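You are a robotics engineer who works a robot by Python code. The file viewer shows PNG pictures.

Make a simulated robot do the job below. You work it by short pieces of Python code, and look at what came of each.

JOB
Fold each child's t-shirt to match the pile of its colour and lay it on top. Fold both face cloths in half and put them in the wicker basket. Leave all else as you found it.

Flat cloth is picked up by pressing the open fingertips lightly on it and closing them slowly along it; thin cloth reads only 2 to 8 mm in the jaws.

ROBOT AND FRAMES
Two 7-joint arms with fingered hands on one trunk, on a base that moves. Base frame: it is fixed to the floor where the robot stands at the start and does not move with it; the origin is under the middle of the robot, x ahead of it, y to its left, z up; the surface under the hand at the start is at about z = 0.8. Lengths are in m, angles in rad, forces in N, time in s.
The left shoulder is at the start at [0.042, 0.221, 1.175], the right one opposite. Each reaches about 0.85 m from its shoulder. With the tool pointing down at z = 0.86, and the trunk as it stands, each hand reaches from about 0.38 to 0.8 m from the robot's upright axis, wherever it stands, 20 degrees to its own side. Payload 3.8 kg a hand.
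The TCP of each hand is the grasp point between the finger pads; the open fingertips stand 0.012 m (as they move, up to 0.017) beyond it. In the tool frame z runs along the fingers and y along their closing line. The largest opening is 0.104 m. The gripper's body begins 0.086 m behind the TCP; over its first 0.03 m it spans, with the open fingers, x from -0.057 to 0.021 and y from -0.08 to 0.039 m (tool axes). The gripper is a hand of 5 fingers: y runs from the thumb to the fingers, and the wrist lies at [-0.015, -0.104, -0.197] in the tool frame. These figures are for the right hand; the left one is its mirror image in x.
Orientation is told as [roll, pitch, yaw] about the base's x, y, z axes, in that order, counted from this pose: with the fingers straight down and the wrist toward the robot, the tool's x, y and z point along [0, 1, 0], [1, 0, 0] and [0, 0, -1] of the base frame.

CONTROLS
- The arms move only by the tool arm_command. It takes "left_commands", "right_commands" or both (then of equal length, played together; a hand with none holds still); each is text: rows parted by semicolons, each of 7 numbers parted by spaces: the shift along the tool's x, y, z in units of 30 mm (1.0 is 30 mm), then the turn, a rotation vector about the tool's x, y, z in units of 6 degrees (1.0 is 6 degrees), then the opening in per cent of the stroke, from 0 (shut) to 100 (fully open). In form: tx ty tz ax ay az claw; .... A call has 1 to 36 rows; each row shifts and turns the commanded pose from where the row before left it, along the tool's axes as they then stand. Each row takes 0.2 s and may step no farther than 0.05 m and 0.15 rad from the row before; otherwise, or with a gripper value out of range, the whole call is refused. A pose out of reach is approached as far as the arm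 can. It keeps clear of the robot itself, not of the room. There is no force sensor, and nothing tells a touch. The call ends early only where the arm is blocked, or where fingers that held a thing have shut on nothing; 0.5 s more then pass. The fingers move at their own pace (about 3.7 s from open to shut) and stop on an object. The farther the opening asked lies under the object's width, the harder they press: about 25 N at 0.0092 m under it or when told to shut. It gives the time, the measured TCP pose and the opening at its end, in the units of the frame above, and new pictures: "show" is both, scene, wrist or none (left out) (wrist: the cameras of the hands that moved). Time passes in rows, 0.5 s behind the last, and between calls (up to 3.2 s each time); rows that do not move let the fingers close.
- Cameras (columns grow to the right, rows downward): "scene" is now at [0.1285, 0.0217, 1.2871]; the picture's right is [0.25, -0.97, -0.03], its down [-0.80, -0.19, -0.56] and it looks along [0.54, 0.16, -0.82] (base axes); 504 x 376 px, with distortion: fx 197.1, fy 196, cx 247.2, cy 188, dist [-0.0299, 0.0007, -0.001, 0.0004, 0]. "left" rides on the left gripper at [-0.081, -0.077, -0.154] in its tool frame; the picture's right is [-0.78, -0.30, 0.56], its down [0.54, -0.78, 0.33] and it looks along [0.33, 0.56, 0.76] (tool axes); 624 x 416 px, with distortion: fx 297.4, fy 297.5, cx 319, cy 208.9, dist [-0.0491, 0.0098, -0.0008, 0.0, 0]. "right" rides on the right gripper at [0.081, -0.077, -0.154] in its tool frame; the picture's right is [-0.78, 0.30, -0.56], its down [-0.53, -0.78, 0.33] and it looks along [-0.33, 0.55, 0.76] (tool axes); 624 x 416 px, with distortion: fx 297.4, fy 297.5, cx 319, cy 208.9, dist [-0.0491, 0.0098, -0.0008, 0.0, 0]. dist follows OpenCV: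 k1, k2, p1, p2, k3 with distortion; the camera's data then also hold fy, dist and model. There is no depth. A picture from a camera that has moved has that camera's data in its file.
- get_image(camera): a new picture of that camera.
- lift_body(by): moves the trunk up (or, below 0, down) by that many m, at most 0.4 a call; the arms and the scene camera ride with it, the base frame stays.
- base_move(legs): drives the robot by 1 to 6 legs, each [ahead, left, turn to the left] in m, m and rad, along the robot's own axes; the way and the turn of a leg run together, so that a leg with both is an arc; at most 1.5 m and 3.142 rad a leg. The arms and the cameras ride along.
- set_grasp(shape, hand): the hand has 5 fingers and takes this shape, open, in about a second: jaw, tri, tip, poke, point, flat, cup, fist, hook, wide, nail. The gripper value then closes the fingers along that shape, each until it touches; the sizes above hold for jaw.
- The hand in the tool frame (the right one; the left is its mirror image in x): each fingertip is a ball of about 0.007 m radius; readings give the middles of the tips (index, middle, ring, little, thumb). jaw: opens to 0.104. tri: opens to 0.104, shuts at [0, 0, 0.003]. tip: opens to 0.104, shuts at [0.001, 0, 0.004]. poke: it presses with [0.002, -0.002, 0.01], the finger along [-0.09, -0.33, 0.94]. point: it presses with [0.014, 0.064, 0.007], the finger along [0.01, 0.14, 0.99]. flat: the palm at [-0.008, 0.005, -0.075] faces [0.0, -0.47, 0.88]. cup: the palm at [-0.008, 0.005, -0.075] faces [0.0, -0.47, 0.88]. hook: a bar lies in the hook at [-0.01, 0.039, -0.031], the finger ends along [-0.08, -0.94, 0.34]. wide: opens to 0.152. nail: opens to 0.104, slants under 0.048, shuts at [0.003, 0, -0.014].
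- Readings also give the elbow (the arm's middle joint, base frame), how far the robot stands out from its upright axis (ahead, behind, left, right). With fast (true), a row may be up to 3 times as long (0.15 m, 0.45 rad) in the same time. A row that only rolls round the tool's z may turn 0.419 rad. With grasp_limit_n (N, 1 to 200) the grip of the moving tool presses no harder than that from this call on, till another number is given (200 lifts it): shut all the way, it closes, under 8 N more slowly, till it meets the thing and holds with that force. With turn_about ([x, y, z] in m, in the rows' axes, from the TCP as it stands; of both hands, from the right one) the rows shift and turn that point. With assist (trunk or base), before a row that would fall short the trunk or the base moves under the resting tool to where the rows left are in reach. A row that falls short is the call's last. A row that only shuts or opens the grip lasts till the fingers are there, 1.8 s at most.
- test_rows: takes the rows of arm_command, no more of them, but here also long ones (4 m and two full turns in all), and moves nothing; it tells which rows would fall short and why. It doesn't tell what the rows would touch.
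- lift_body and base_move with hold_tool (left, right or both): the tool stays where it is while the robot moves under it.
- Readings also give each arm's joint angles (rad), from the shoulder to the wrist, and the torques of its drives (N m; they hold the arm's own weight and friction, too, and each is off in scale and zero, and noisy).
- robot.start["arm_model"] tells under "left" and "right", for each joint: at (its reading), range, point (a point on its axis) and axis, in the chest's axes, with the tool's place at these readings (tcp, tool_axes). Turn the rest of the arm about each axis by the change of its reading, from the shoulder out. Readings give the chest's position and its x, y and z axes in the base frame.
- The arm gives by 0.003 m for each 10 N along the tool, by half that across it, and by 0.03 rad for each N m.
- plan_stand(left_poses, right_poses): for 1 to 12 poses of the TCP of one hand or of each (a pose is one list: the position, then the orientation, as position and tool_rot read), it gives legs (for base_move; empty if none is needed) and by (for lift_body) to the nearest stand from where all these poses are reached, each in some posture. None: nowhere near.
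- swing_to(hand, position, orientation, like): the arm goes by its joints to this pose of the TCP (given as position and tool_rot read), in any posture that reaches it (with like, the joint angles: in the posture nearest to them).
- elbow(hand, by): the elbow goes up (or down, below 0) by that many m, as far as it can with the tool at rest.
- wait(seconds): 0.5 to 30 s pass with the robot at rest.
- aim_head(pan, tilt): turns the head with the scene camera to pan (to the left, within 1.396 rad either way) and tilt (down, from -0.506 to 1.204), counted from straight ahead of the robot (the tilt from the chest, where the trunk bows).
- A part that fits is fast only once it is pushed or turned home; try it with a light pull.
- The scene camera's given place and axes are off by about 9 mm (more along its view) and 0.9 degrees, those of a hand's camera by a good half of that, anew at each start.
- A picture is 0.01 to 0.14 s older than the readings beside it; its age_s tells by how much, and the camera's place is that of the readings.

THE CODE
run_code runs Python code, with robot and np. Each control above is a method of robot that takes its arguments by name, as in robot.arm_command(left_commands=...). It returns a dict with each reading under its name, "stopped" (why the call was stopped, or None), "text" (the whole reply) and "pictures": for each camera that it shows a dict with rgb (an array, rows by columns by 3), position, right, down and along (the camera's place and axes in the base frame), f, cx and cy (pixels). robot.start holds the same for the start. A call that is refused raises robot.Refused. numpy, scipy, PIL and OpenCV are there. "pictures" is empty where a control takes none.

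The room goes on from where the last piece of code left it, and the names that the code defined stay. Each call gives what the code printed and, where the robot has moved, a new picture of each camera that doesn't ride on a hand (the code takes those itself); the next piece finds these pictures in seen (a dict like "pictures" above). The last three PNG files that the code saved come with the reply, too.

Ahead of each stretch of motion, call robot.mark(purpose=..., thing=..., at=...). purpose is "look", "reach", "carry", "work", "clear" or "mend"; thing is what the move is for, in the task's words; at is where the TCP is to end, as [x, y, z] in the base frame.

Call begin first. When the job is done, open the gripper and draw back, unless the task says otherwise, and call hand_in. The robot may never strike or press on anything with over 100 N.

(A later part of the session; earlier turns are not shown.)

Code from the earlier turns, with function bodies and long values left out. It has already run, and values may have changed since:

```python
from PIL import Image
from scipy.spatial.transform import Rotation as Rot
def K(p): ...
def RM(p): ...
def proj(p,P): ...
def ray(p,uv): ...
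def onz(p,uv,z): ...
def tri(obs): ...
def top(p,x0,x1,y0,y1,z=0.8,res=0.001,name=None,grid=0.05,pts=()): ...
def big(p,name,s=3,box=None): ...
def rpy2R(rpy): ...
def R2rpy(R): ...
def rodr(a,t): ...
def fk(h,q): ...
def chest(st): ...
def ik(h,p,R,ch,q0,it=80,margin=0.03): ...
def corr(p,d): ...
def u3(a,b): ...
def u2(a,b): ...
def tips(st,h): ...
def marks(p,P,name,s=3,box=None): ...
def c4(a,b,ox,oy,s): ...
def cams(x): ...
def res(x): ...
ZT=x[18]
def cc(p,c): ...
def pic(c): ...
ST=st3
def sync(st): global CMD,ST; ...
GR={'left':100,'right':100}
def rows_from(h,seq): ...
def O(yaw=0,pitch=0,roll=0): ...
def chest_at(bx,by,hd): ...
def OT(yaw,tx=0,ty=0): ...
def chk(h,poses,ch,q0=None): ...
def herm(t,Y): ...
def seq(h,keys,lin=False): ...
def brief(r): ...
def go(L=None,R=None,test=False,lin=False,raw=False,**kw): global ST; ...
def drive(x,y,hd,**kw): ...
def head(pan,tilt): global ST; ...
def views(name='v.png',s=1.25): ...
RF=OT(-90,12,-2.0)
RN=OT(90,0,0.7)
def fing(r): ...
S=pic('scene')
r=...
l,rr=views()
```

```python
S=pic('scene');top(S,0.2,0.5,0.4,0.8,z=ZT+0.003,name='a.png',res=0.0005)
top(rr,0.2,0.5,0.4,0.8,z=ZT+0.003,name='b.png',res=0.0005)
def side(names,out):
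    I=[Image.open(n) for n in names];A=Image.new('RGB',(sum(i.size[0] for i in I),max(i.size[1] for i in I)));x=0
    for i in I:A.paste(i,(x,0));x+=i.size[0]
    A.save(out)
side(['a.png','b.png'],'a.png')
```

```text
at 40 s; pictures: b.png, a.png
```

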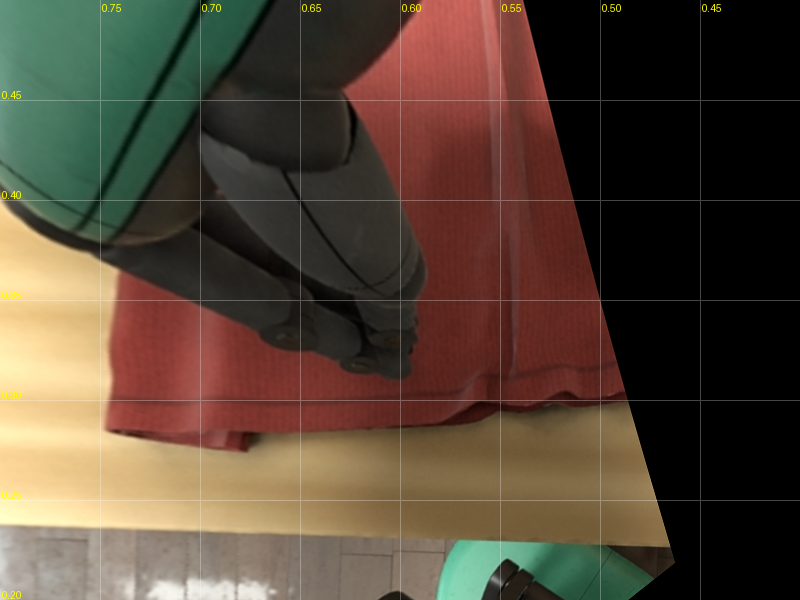

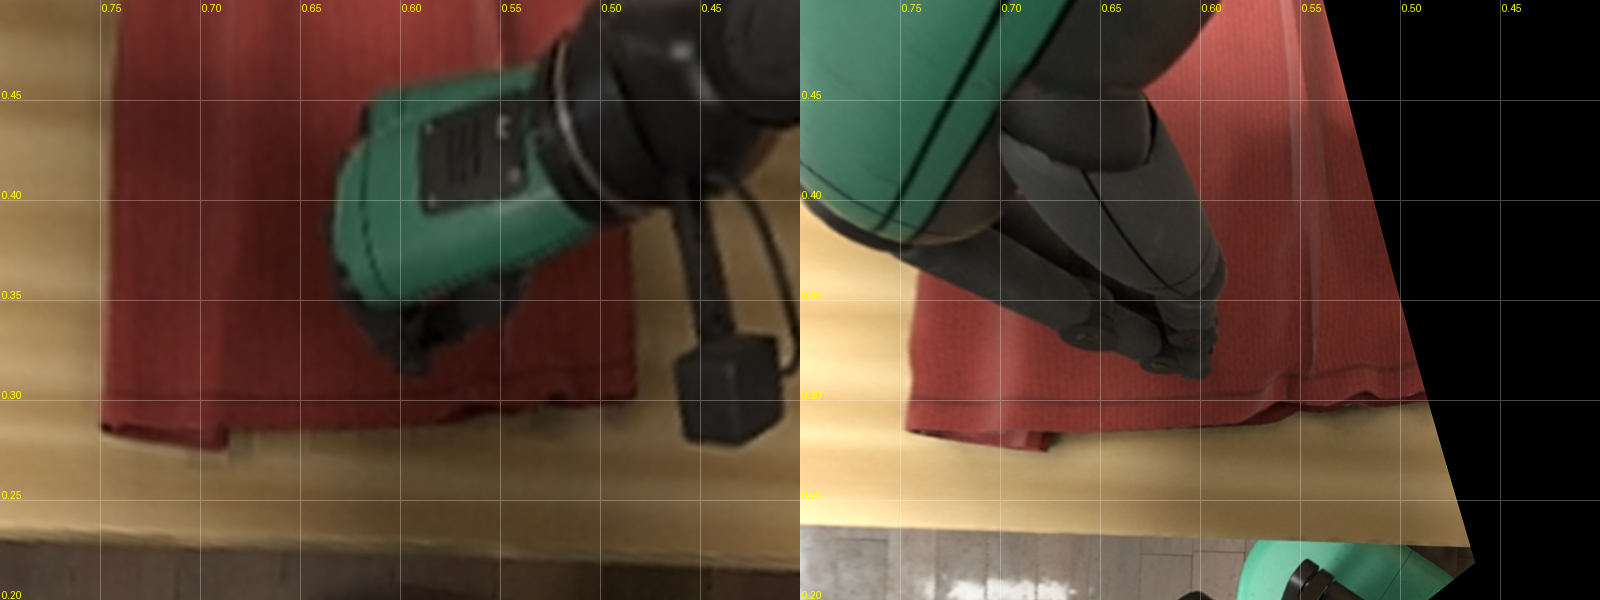

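```python
robot.mark(purpose='mend',thing='red t-shirt',at=[0.322,0.578,0.81])
GR['left']=0;GR['right']=0
r=go(None,[(10,[0.322,0.556,0.832],RN,58),(12,[0.322,0.555,0.822],RN,58),(15,[0.322,0.555,0.8095],RN,58)])
r=go(None,[(14,[0.322,0.578,0.8098],RN,0),(16,None,None,0)],lin=True)
l,rr=views()
```

```text
t 43.2 stopped: None chest z 1.1795
  left [0.7201 0.5924 0.8381] err mm [-0.4 -0.2  0.2] rot err [0. 0. 0.] gap 0.0059 tipz [0.8278 0.832  0.8364 0.8319] elbow [0.3889, 0.822, 1.0011]
  right [0.3219 0.5558 0.8139] err mm [-0.1  0.8  4.4] rot err [-0.005 -0.     0.002] gap 0.0599 tipz [0.8035 0.803  0.8078 0.8034] elbow [0.088, 0.235, 1.021]
t 46.8 stopped: None chest z 1.1794
  left [0.7202 0.5924 0.8382] err mm [-0.3 -0.2  0.3] rot err [0.    0.002 0.002] gap 0.0059 tipz [0.8279 0.8321 0.8364 0.832 ] elbow [0.3889, 0.822, 1.0011]
  right [0.3219 0.5771 0.8122] err mm [-0.1 -0.9  2.4] rot err [0.003 0.    0.001] gap 0.0107 tipz [0.8021 0.8023 0.8042 0.8056] elbow [0.095, 0.247, 1.016]
at 47 s; pictures: scene, v.png
```

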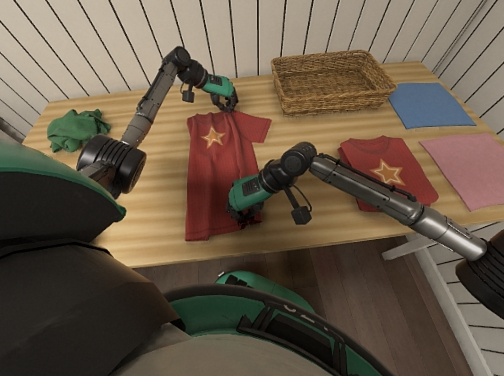

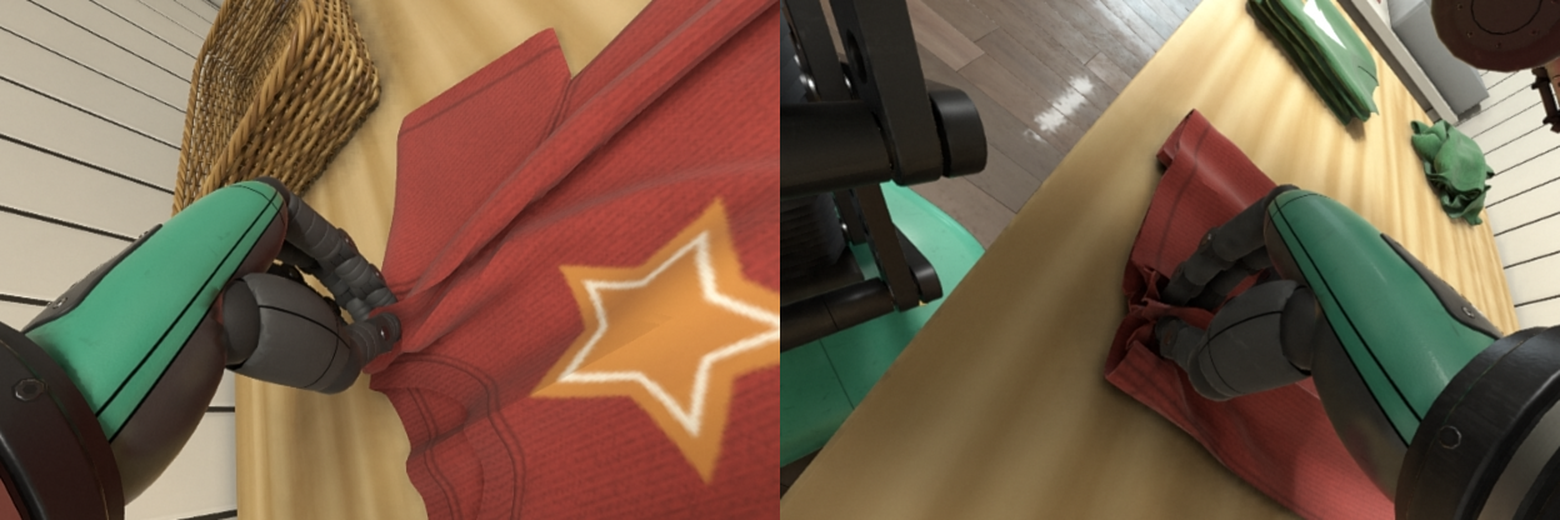

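```python
robot.mark(purpose='work',thing='red t-shirt',at=[0.722,0.738,0.976])
r=go([(3,[0.720,0.596,0.842],RF,0),(12,[0.721,0.738,0.976],RF,0)],[(3,[0.320,0.590,0.836],RN,0),(12,[0.319,0.730,0.968],RN,0)])
l,rr=views();big(pic('scene'),'a.png',5,(60,20,340,270))
```

```text
t 49.7 stopped: None chest z 1.1791
  left [0.7216 0.7381 0.9767] err mm [0.6 0.1 0.7] rot err [ 0.002 -0.    -0.002] gap 0.0059 tipz [0.9664 0.9706 0.9749 0.9705] elbow [0.3931, 0.901, 1.0498]
  right [0.3191 0.7297 0.968 ] err mm [ 0.1 -0.3  0. ] rot err [ 0.002 -0.004 -0.002] gap 0.0096 tipz [0.9575 0.9577 0.96   0.9607] elbow [0.1899, 0.3269, 1.1401]
at 50 s; pictures: scene, v.png, a.png
```

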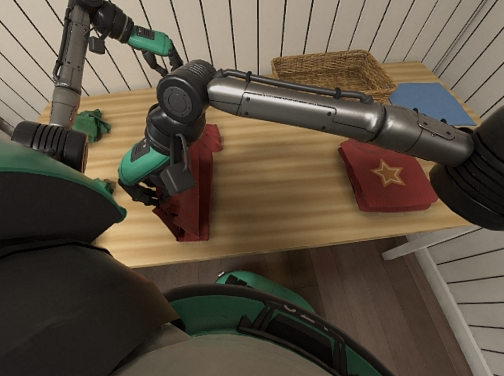

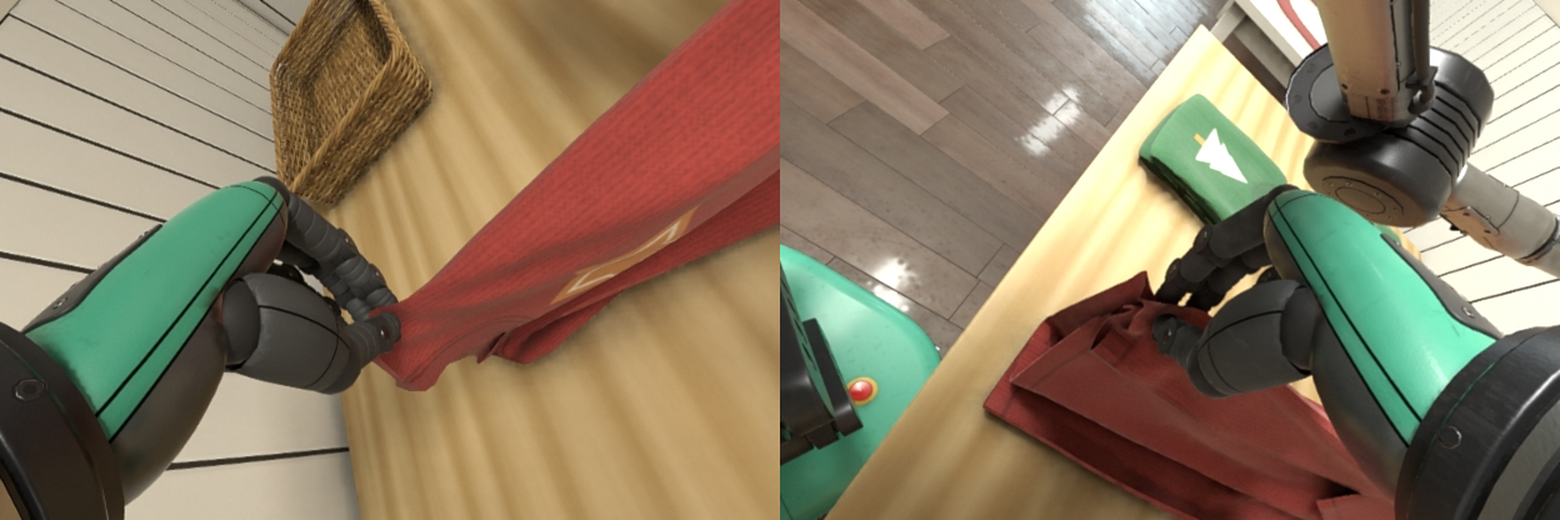

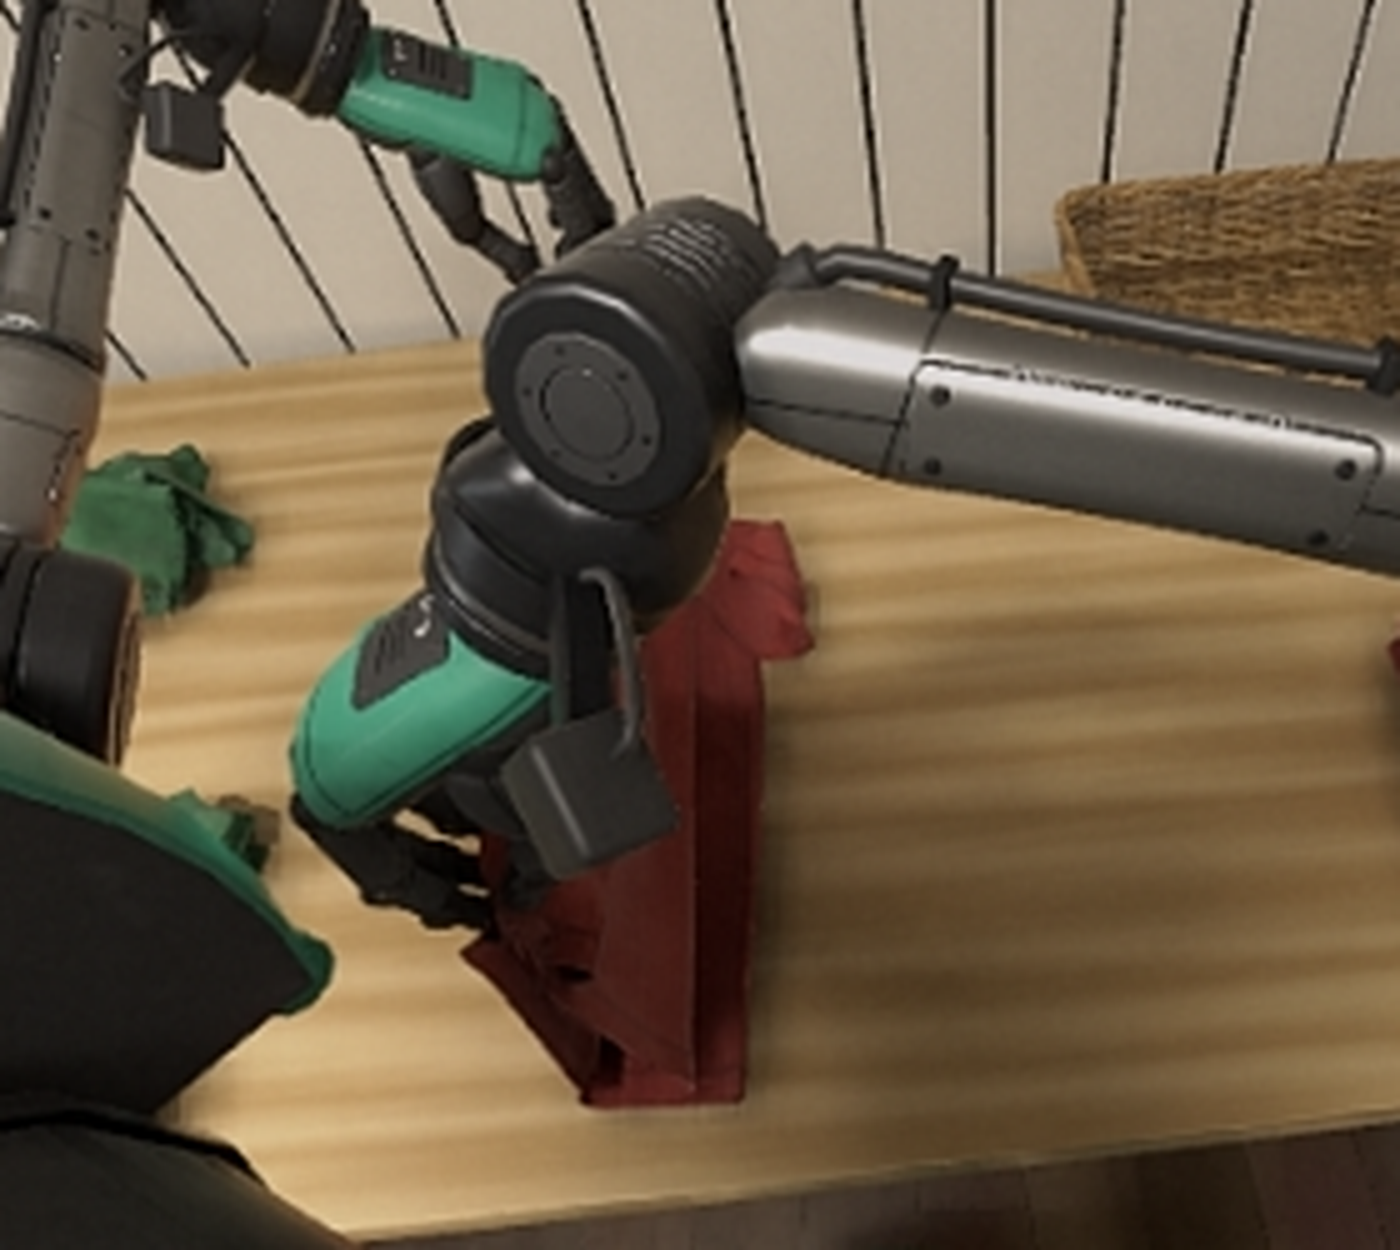

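```python
S=pic('scene')
print(tri([(S,(199,237.7)),(rr,(185.6,308))]))
big(rr,'a.png',4,(130,190,480,416));big(l,'b.png',3,(270,150,624,340))
```

```text
(array([0.2838, 0.7002, 0.8131]), [2.4951902569009667, 6.5679168919985305])
at 51 s; pictures: a.png, b.png
```

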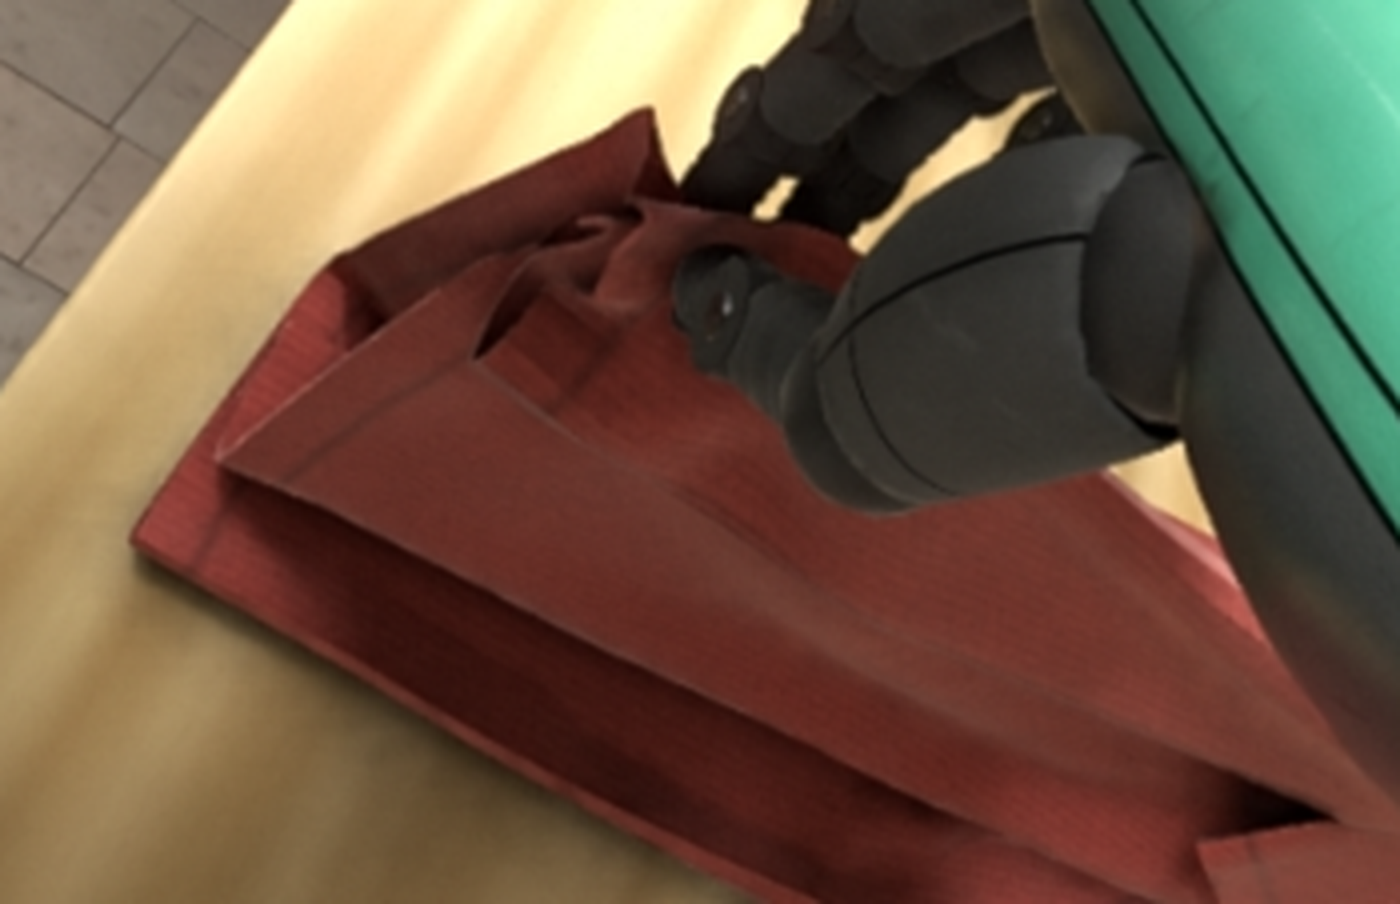

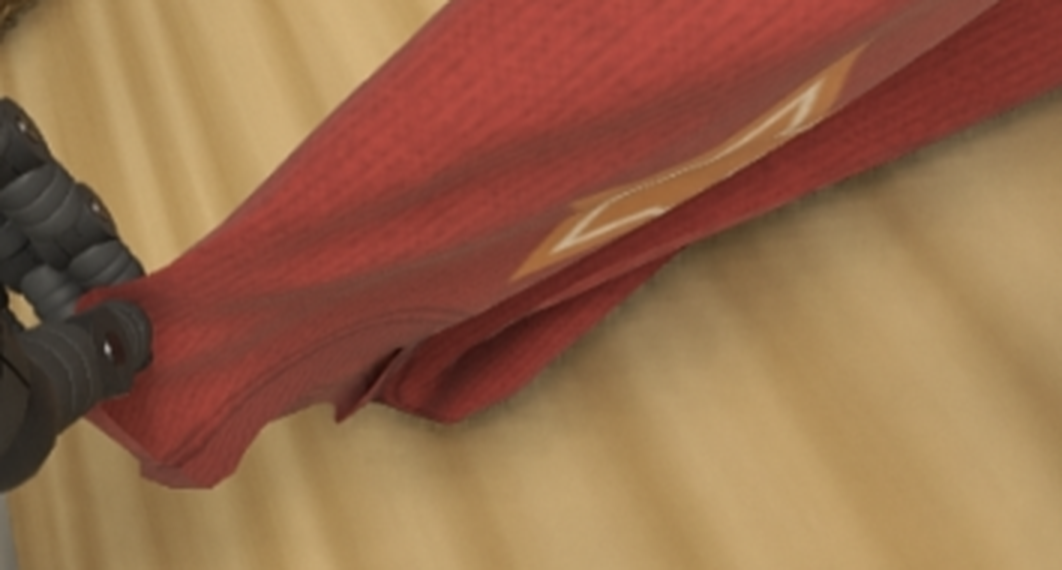

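```python
pin=np.array(ST['right_position'])
for z in [0.95,0.92,0.89,0.86,0.83,0.81]:
    a=onz(S,(199,237.7),z)[0];b=onz(rr,(184.5,305),z)[0];print(z,a,b,round(np.linalg.norm(a-b),3),round(np.linalg.norm(b-pin),3))
print(S['position'],rr['position'])
marks(S,[pin,pin-[0,0,0.05],pin-[0,0,0.1],pin-[0,0,0.16]],'a.png',10,(140,170,240,260))
```

```text
0.95 [0.2353 0.6704 0.95  ] [0.2662 0.6753 0.95  ] 0.031 0.078
0.92 [0.2454 0.6781 0.92  ] [0.2701 0.68   0.92  ] 0.025 0.085
0.89 [0.2554 0.6858 0.89  ] [0.2741 0.6847 0.89  ] 0.019 0.101
0.86 [0.2654 0.6935 0.86  ] [0.2781 0.6895 0.86  ] 0.013 0.122
0.83 [0.2754 0.7012 0.83  ] [0.2821 0.6942 0.83  ] 0.01 0.147
0.81 [0.2821 0.7063 0.81  ] [0.2847 0.6973 0.81  ] 0.009 0.165
[0.1208 0.5823 1.2929] [0.2431 0.6479 1.1235]
at 51 s; pictures: a.png
```

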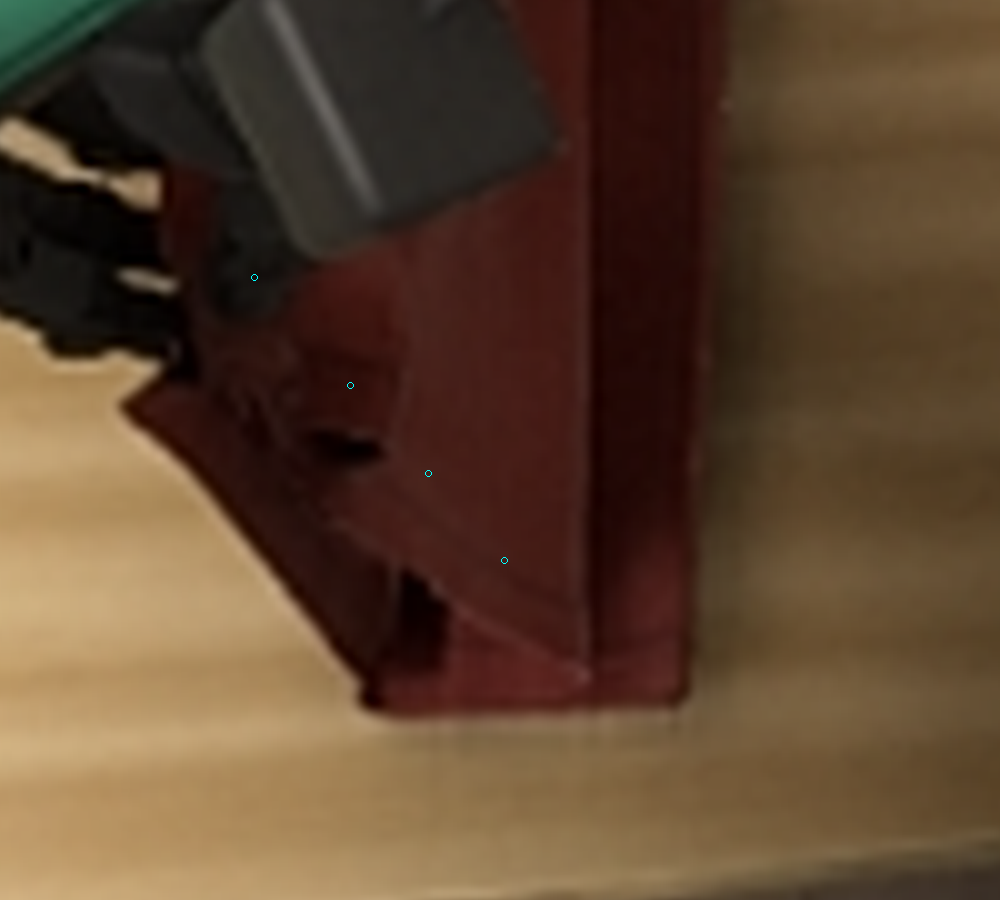

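```python
robot.mark(purpose='work',thing='red t-shirt',at=[0.721,0.572,0.821])
prof=[(2,0.724,0.962),(6,0.680,0.918),(10,0.640,0.872),(13,0.604,0.842),(17,0.572,0.821)]
r=go([(n,[0.721,y,z],RF,0) for n,y,z in prof],[(n,[0.319,y-0.002,z-0.004*(n<12)],RN,0) for n,y,z in prof])
l,rr=views();big(pic('scene'),'a.png',5,(100,60,330,270))
```

```text
t 54.6 stopped: None chest z 1.1796
  left [0.7209 0.5715 0.821 ] err mm [-0.1 -0.5  0. ] rot err [ 0.002 -0.    -0.002] gap 0.0059 tipz [0.8107 0.8149 0.8192 0.8148] elbow [0.3899, 0.8061, 1.0]
  right [0.319  0.5689 0.8212] err mm [ 0.  -1.1  0.2] rot err [0.002 0.004 0.   ] gap 0.0096 tipz [0.8107 0.8108 0.813  0.814 ] elbow [0.1133, 0.2249, 1.0712]
at 55 s; pictures: scene, v.png, a.png
```

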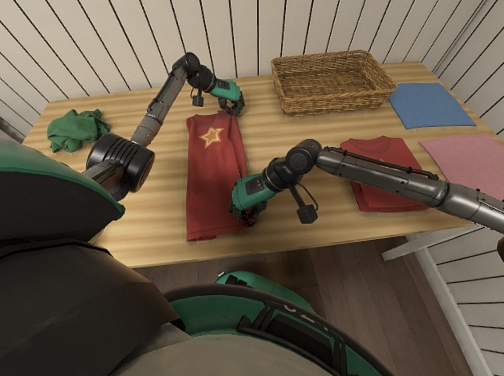

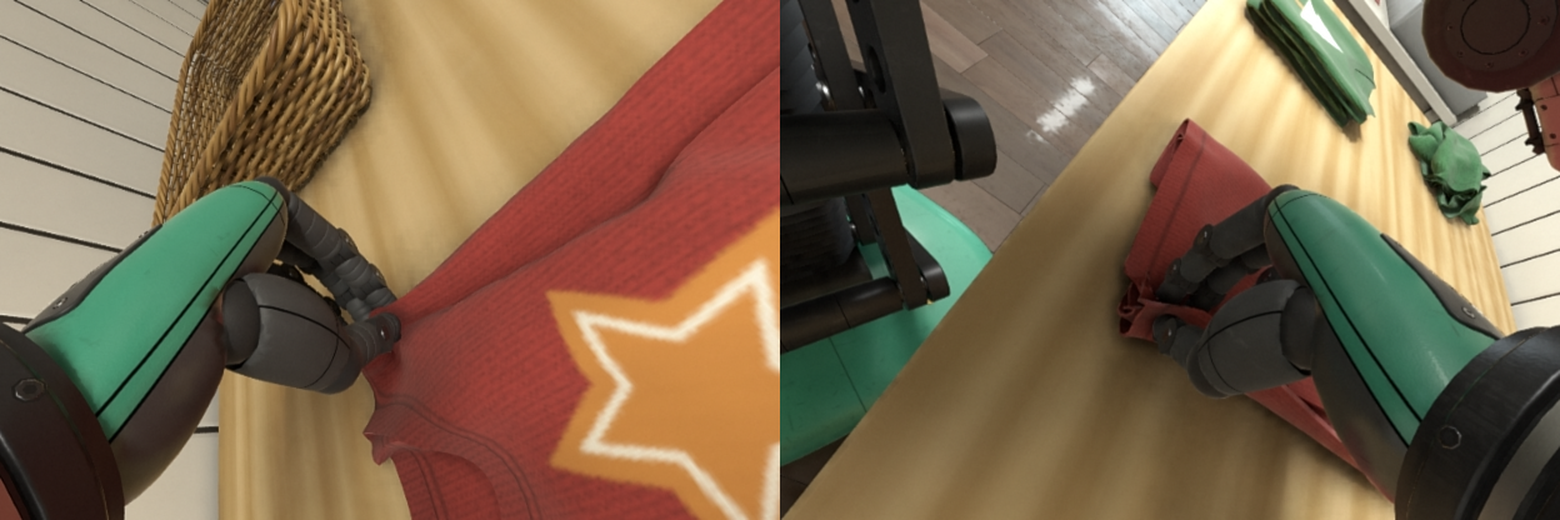

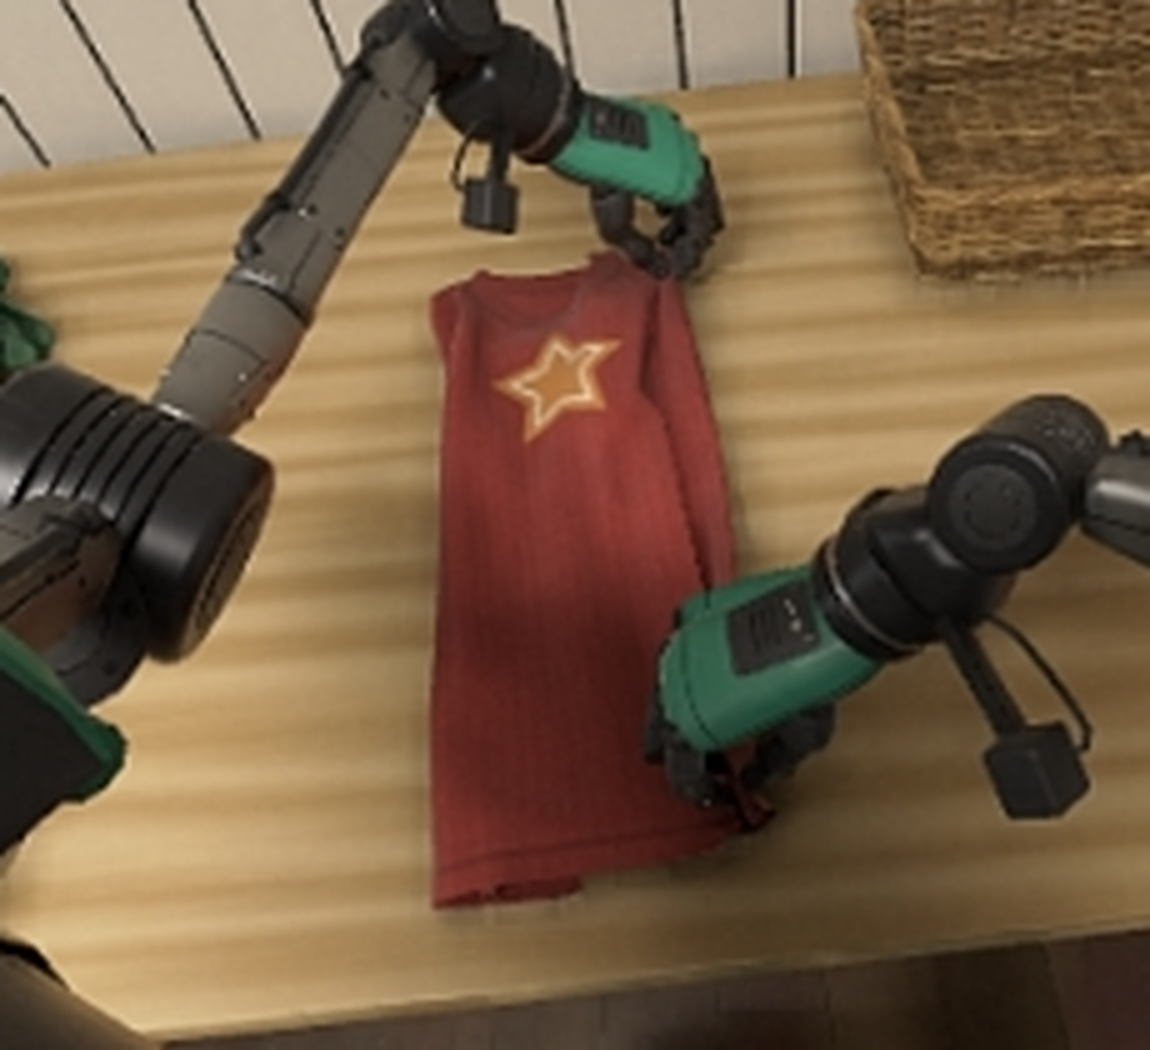

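```python
robot.mark(purpose='clear',thing='red t-shirt',at=[0.52,0.72,0.91])
def OL(yaw,lean=0,pitch=0):
    "yaw; lean about the closing line (tool y); pitch about tool x"
    return O(yaw)@Rot.from_euler('y',lean,degrees=True).as_matrix()@Rot.from_euler('x',pitch,degrees=True).as_matrix()
RLh=OL(-20,-8);RRh=OL(20,8);print(RLh[:,2],RRh[:,2])
Lk=[(2,[0.722,0.564,0.821],RF,0),(9,[0.722,0.546,0.822],RF,38),(13,[0.720,0.545,0.87],RF,45),(27,[0.52,0.74,0.92],RLh,66)]
Rk=[(2,[0.318,0.568,0.821],RN,0),(9,[0.318,0.554,0.822],RN,42),(13,[0.320,0.550,0.87],RN,48),(27,[0.52,0.54,0.92],RRh,66)]
r=go(Lk,Rk)
l,rr=views();S=pic('scene');top(S,0.2,0.85,0.35,0.9,z=ZT+0.01,name='a.png',res=0.0006)
```

```text
[-0.0476 -0.1308 -0.9903] [-0.0476  0.1308 -0.9903]
t 60.4 stopped: None chest z 1.1792
  left [0.5196 0.7395 0.9206] err mm [-0.4 -0.5  0.6] rot err [-0.002 -0.002  0.007] gap 0.0699 tipz [0.9111 0.9074 0.9099 0.9112] elbow [0.1911, 0.938, 0.9298]
  right [0.5197 0.5394 0.9204] err mm [-0.3 -0.6  0.4] rot err [ 0.002 -0.001  0.002] gap 0.0688 tipz [0.9105 0.9071 0.9088 0.9101] elbow [0.169, 0.2729, 1.144]
at 60 s; pictures: scene, v.png, a.png
```

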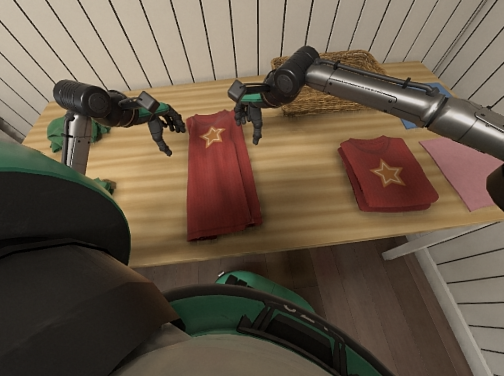

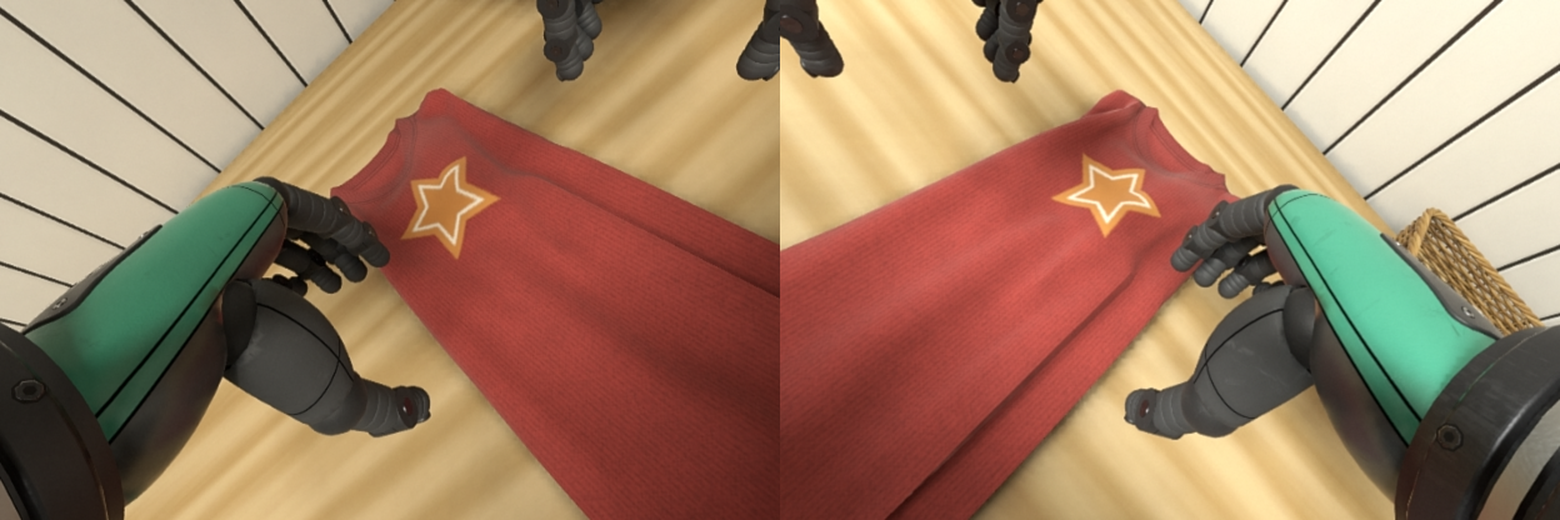

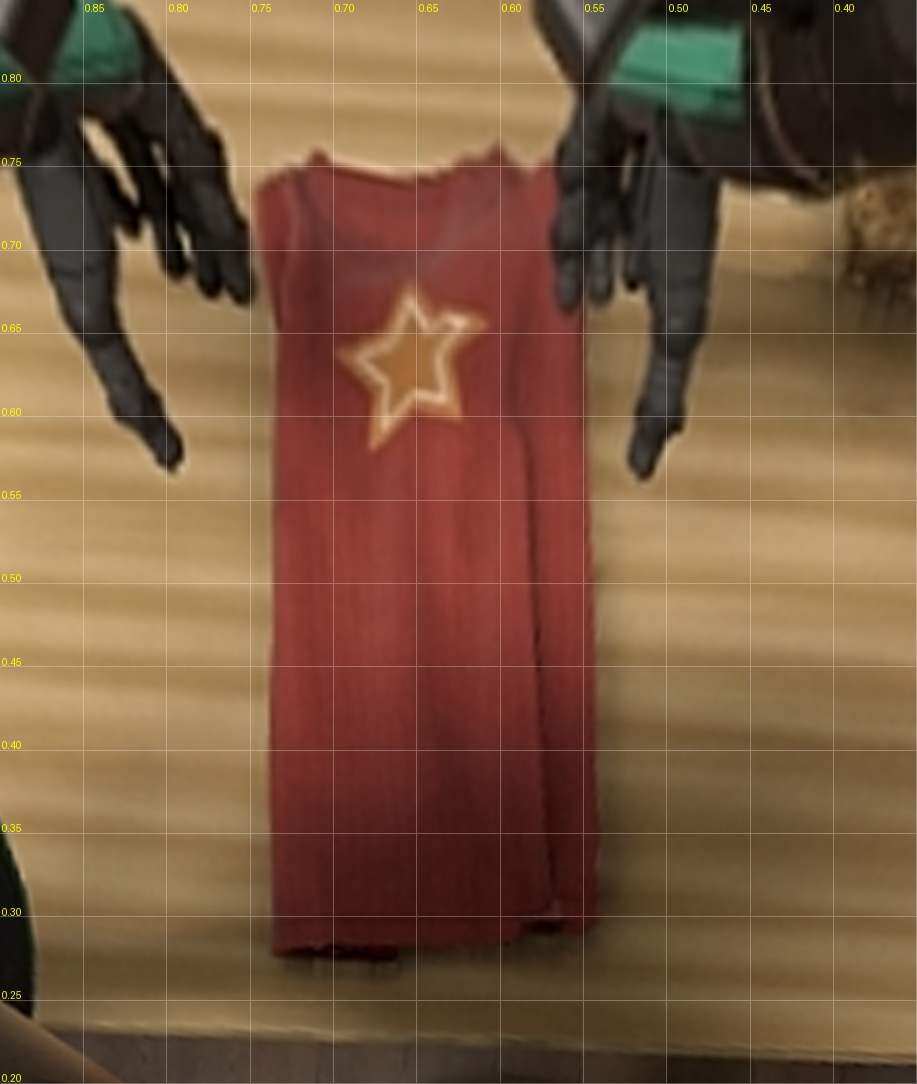

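```python
robot.mark(purpose='reach',thing='red t-shirt',at=[0.512,0.716,0.8135])
RLh=OL(-20,-5);RRh=OL(20,5)
r=go([(5,[0.512,0.716,0.845],RLh,68),(9,[0.512,0.716,0.8135],RLh,68)],[(5,[0.514,0.570,0.845],RRh,68),(9,[0.514,0.570,0.8135],RRh,68)])
fing(r)
l,rr=views();S=pic('scene');top(S,0.2,0.6,0.0,0.4,z=0.835,name='a.png',res=0.0005)
```

```text
t 62.7 stopped: None chest z 1.1794
  left [0.512  0.7156 0.8166] err mm [ 0.  -0.4  3.1] rot err [-0.001 -0.005  0.   ] gap 0.0718 tipz [0.8067 0.8048 0.8073 0.8063] elbow [0.1441, 0.9281, 0.9221]
  right [0.5141 0.57   0.8169] err mm [0.1 0.  3.4] rot err [ 0.008 -0.005  0.005] gap 0.0707 tipz [0.807  0.8057 0.8071 0.8069] elbow [0.1652, 0.3101, 1.0679]
[[-0.0055, 0.042, 0.0036], [0.011, 0.0417, 0.0041], [0.0278, 0.0428, 0.0001], [0.0423, 0.0412, -0.0121], [-0.0008, -0.0424, 0.0032]]
[[0.0073, 0.0423, 0.0039], [-0.0107, 0.0419, 0.0035], [-0.0264, 0.0416, 0.0006], [-0.0421, 0.0407, -0.0114], [0.0008, -0.0431, 0.0028]]
[0.81, 5.01, 2.11, 3.47, 0.08, 0.22, -0.02]
[13.48, -3.64, 5.54, 0.85, 0.08, 0.01, -0.05]
at 63 s; pictures: scene, v.png, a.png
```

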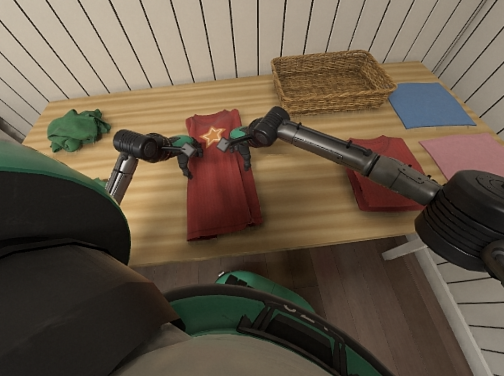

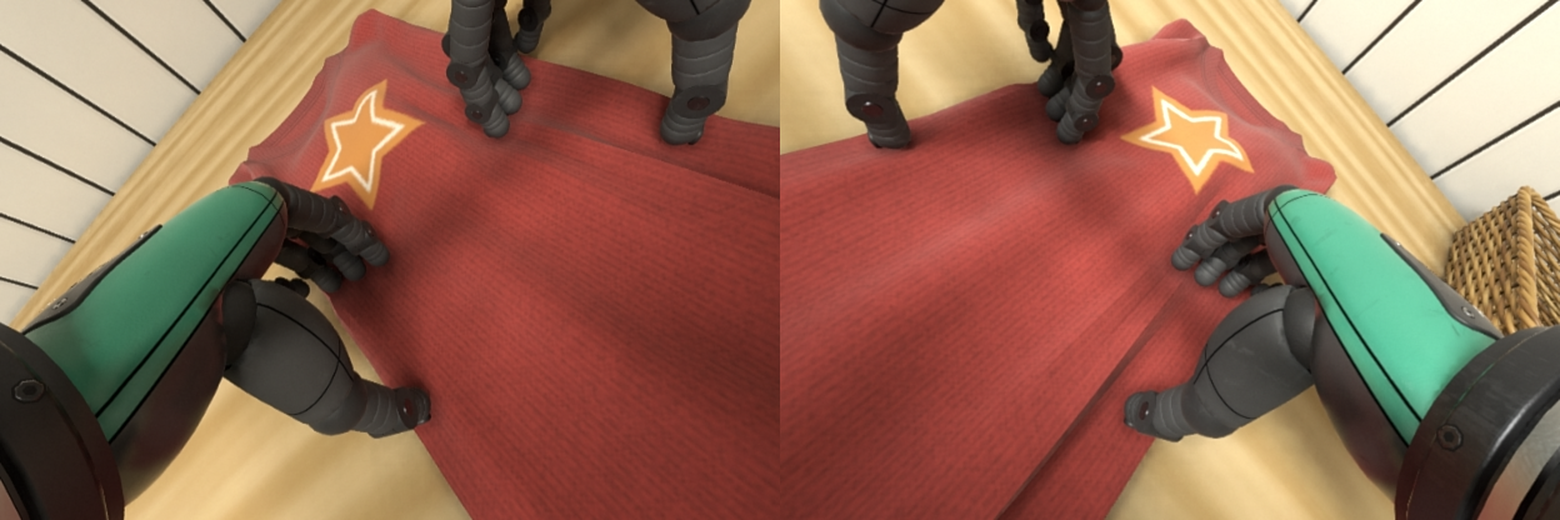

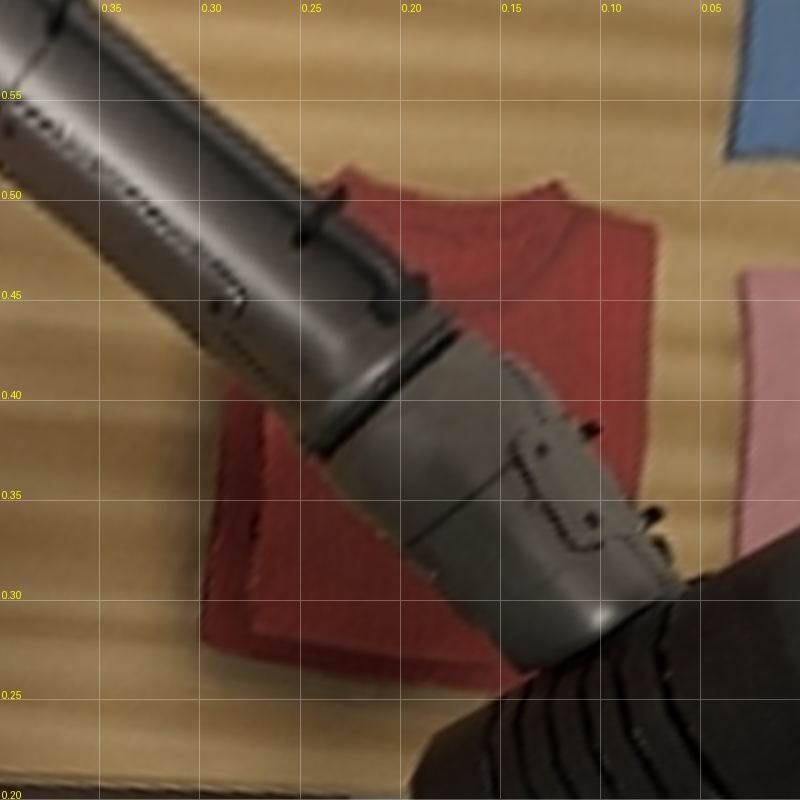

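```python
robot.mark(purpose='work',thing='red t-shirt',at=[0.515,0.716,1.08])
r=go([(15,None,None,0),(17,None,None,0)],[(15,None,None,0),(17,None,None,0)],lin=True)
views('v0.png')
if min(r['left_finger_gap'],r['right_finger_gap'])>0.005:
    r=go([(3,[0.513,0.717,0.84],None,0),(14,[0.515,0.719,1.08],None,0)],[(3,[0.514,0.569,0.84],None,0),(14,[0.515,0.567,1.08],None,0)])
l,rr=views();big(pic('scene'),'a.png',4,(60,0,380,280))
```

```text
t 70.7 stopped: None chest z 1.1792
  left [0.5118 0.7149 0.8159] err mm [-0.2 -1.1  2.4] rot err [-0.003 -0.002  0.   ] gap 0.0133 tipz [0.8054 0.8043 0.8057 0.8107] elbow [0.1441, 0.9281, 0.9221]
  right [0.5146 0.5706 0.8167] err mm [0.6 0.6 3.2] rot err [ 0.002 -0.007  0.009] gap 0.0096 tipz [0.8074 0.8053 0.8061 0.8084] elbow [0.1658, 0.311, 1.0681]
t 74.0 stopped: None chest z 1.1794
  left [0.5148 0.7183 1.0803] err mm [-0.2 -0.7  0.3] rot err [ 0.     0.005 -0.002] gap 0.0085 tipz [1.0696 1.0682 1.07   1.0726] elbow [0.312, 0.9978, 1.0539]
  right [0.5149 0.5663 1.0802] err mm [-0.1 -0.7  0.2] rot err [ 0.002 -0.001  0.002] gap 0.0063 tipz [1.0701 1.0674 1.0711 1.0724] elbow [0.1739, 0.294, 1.2353]
at 75 s; pictures: scene, v0.png, v.png, a.png
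```

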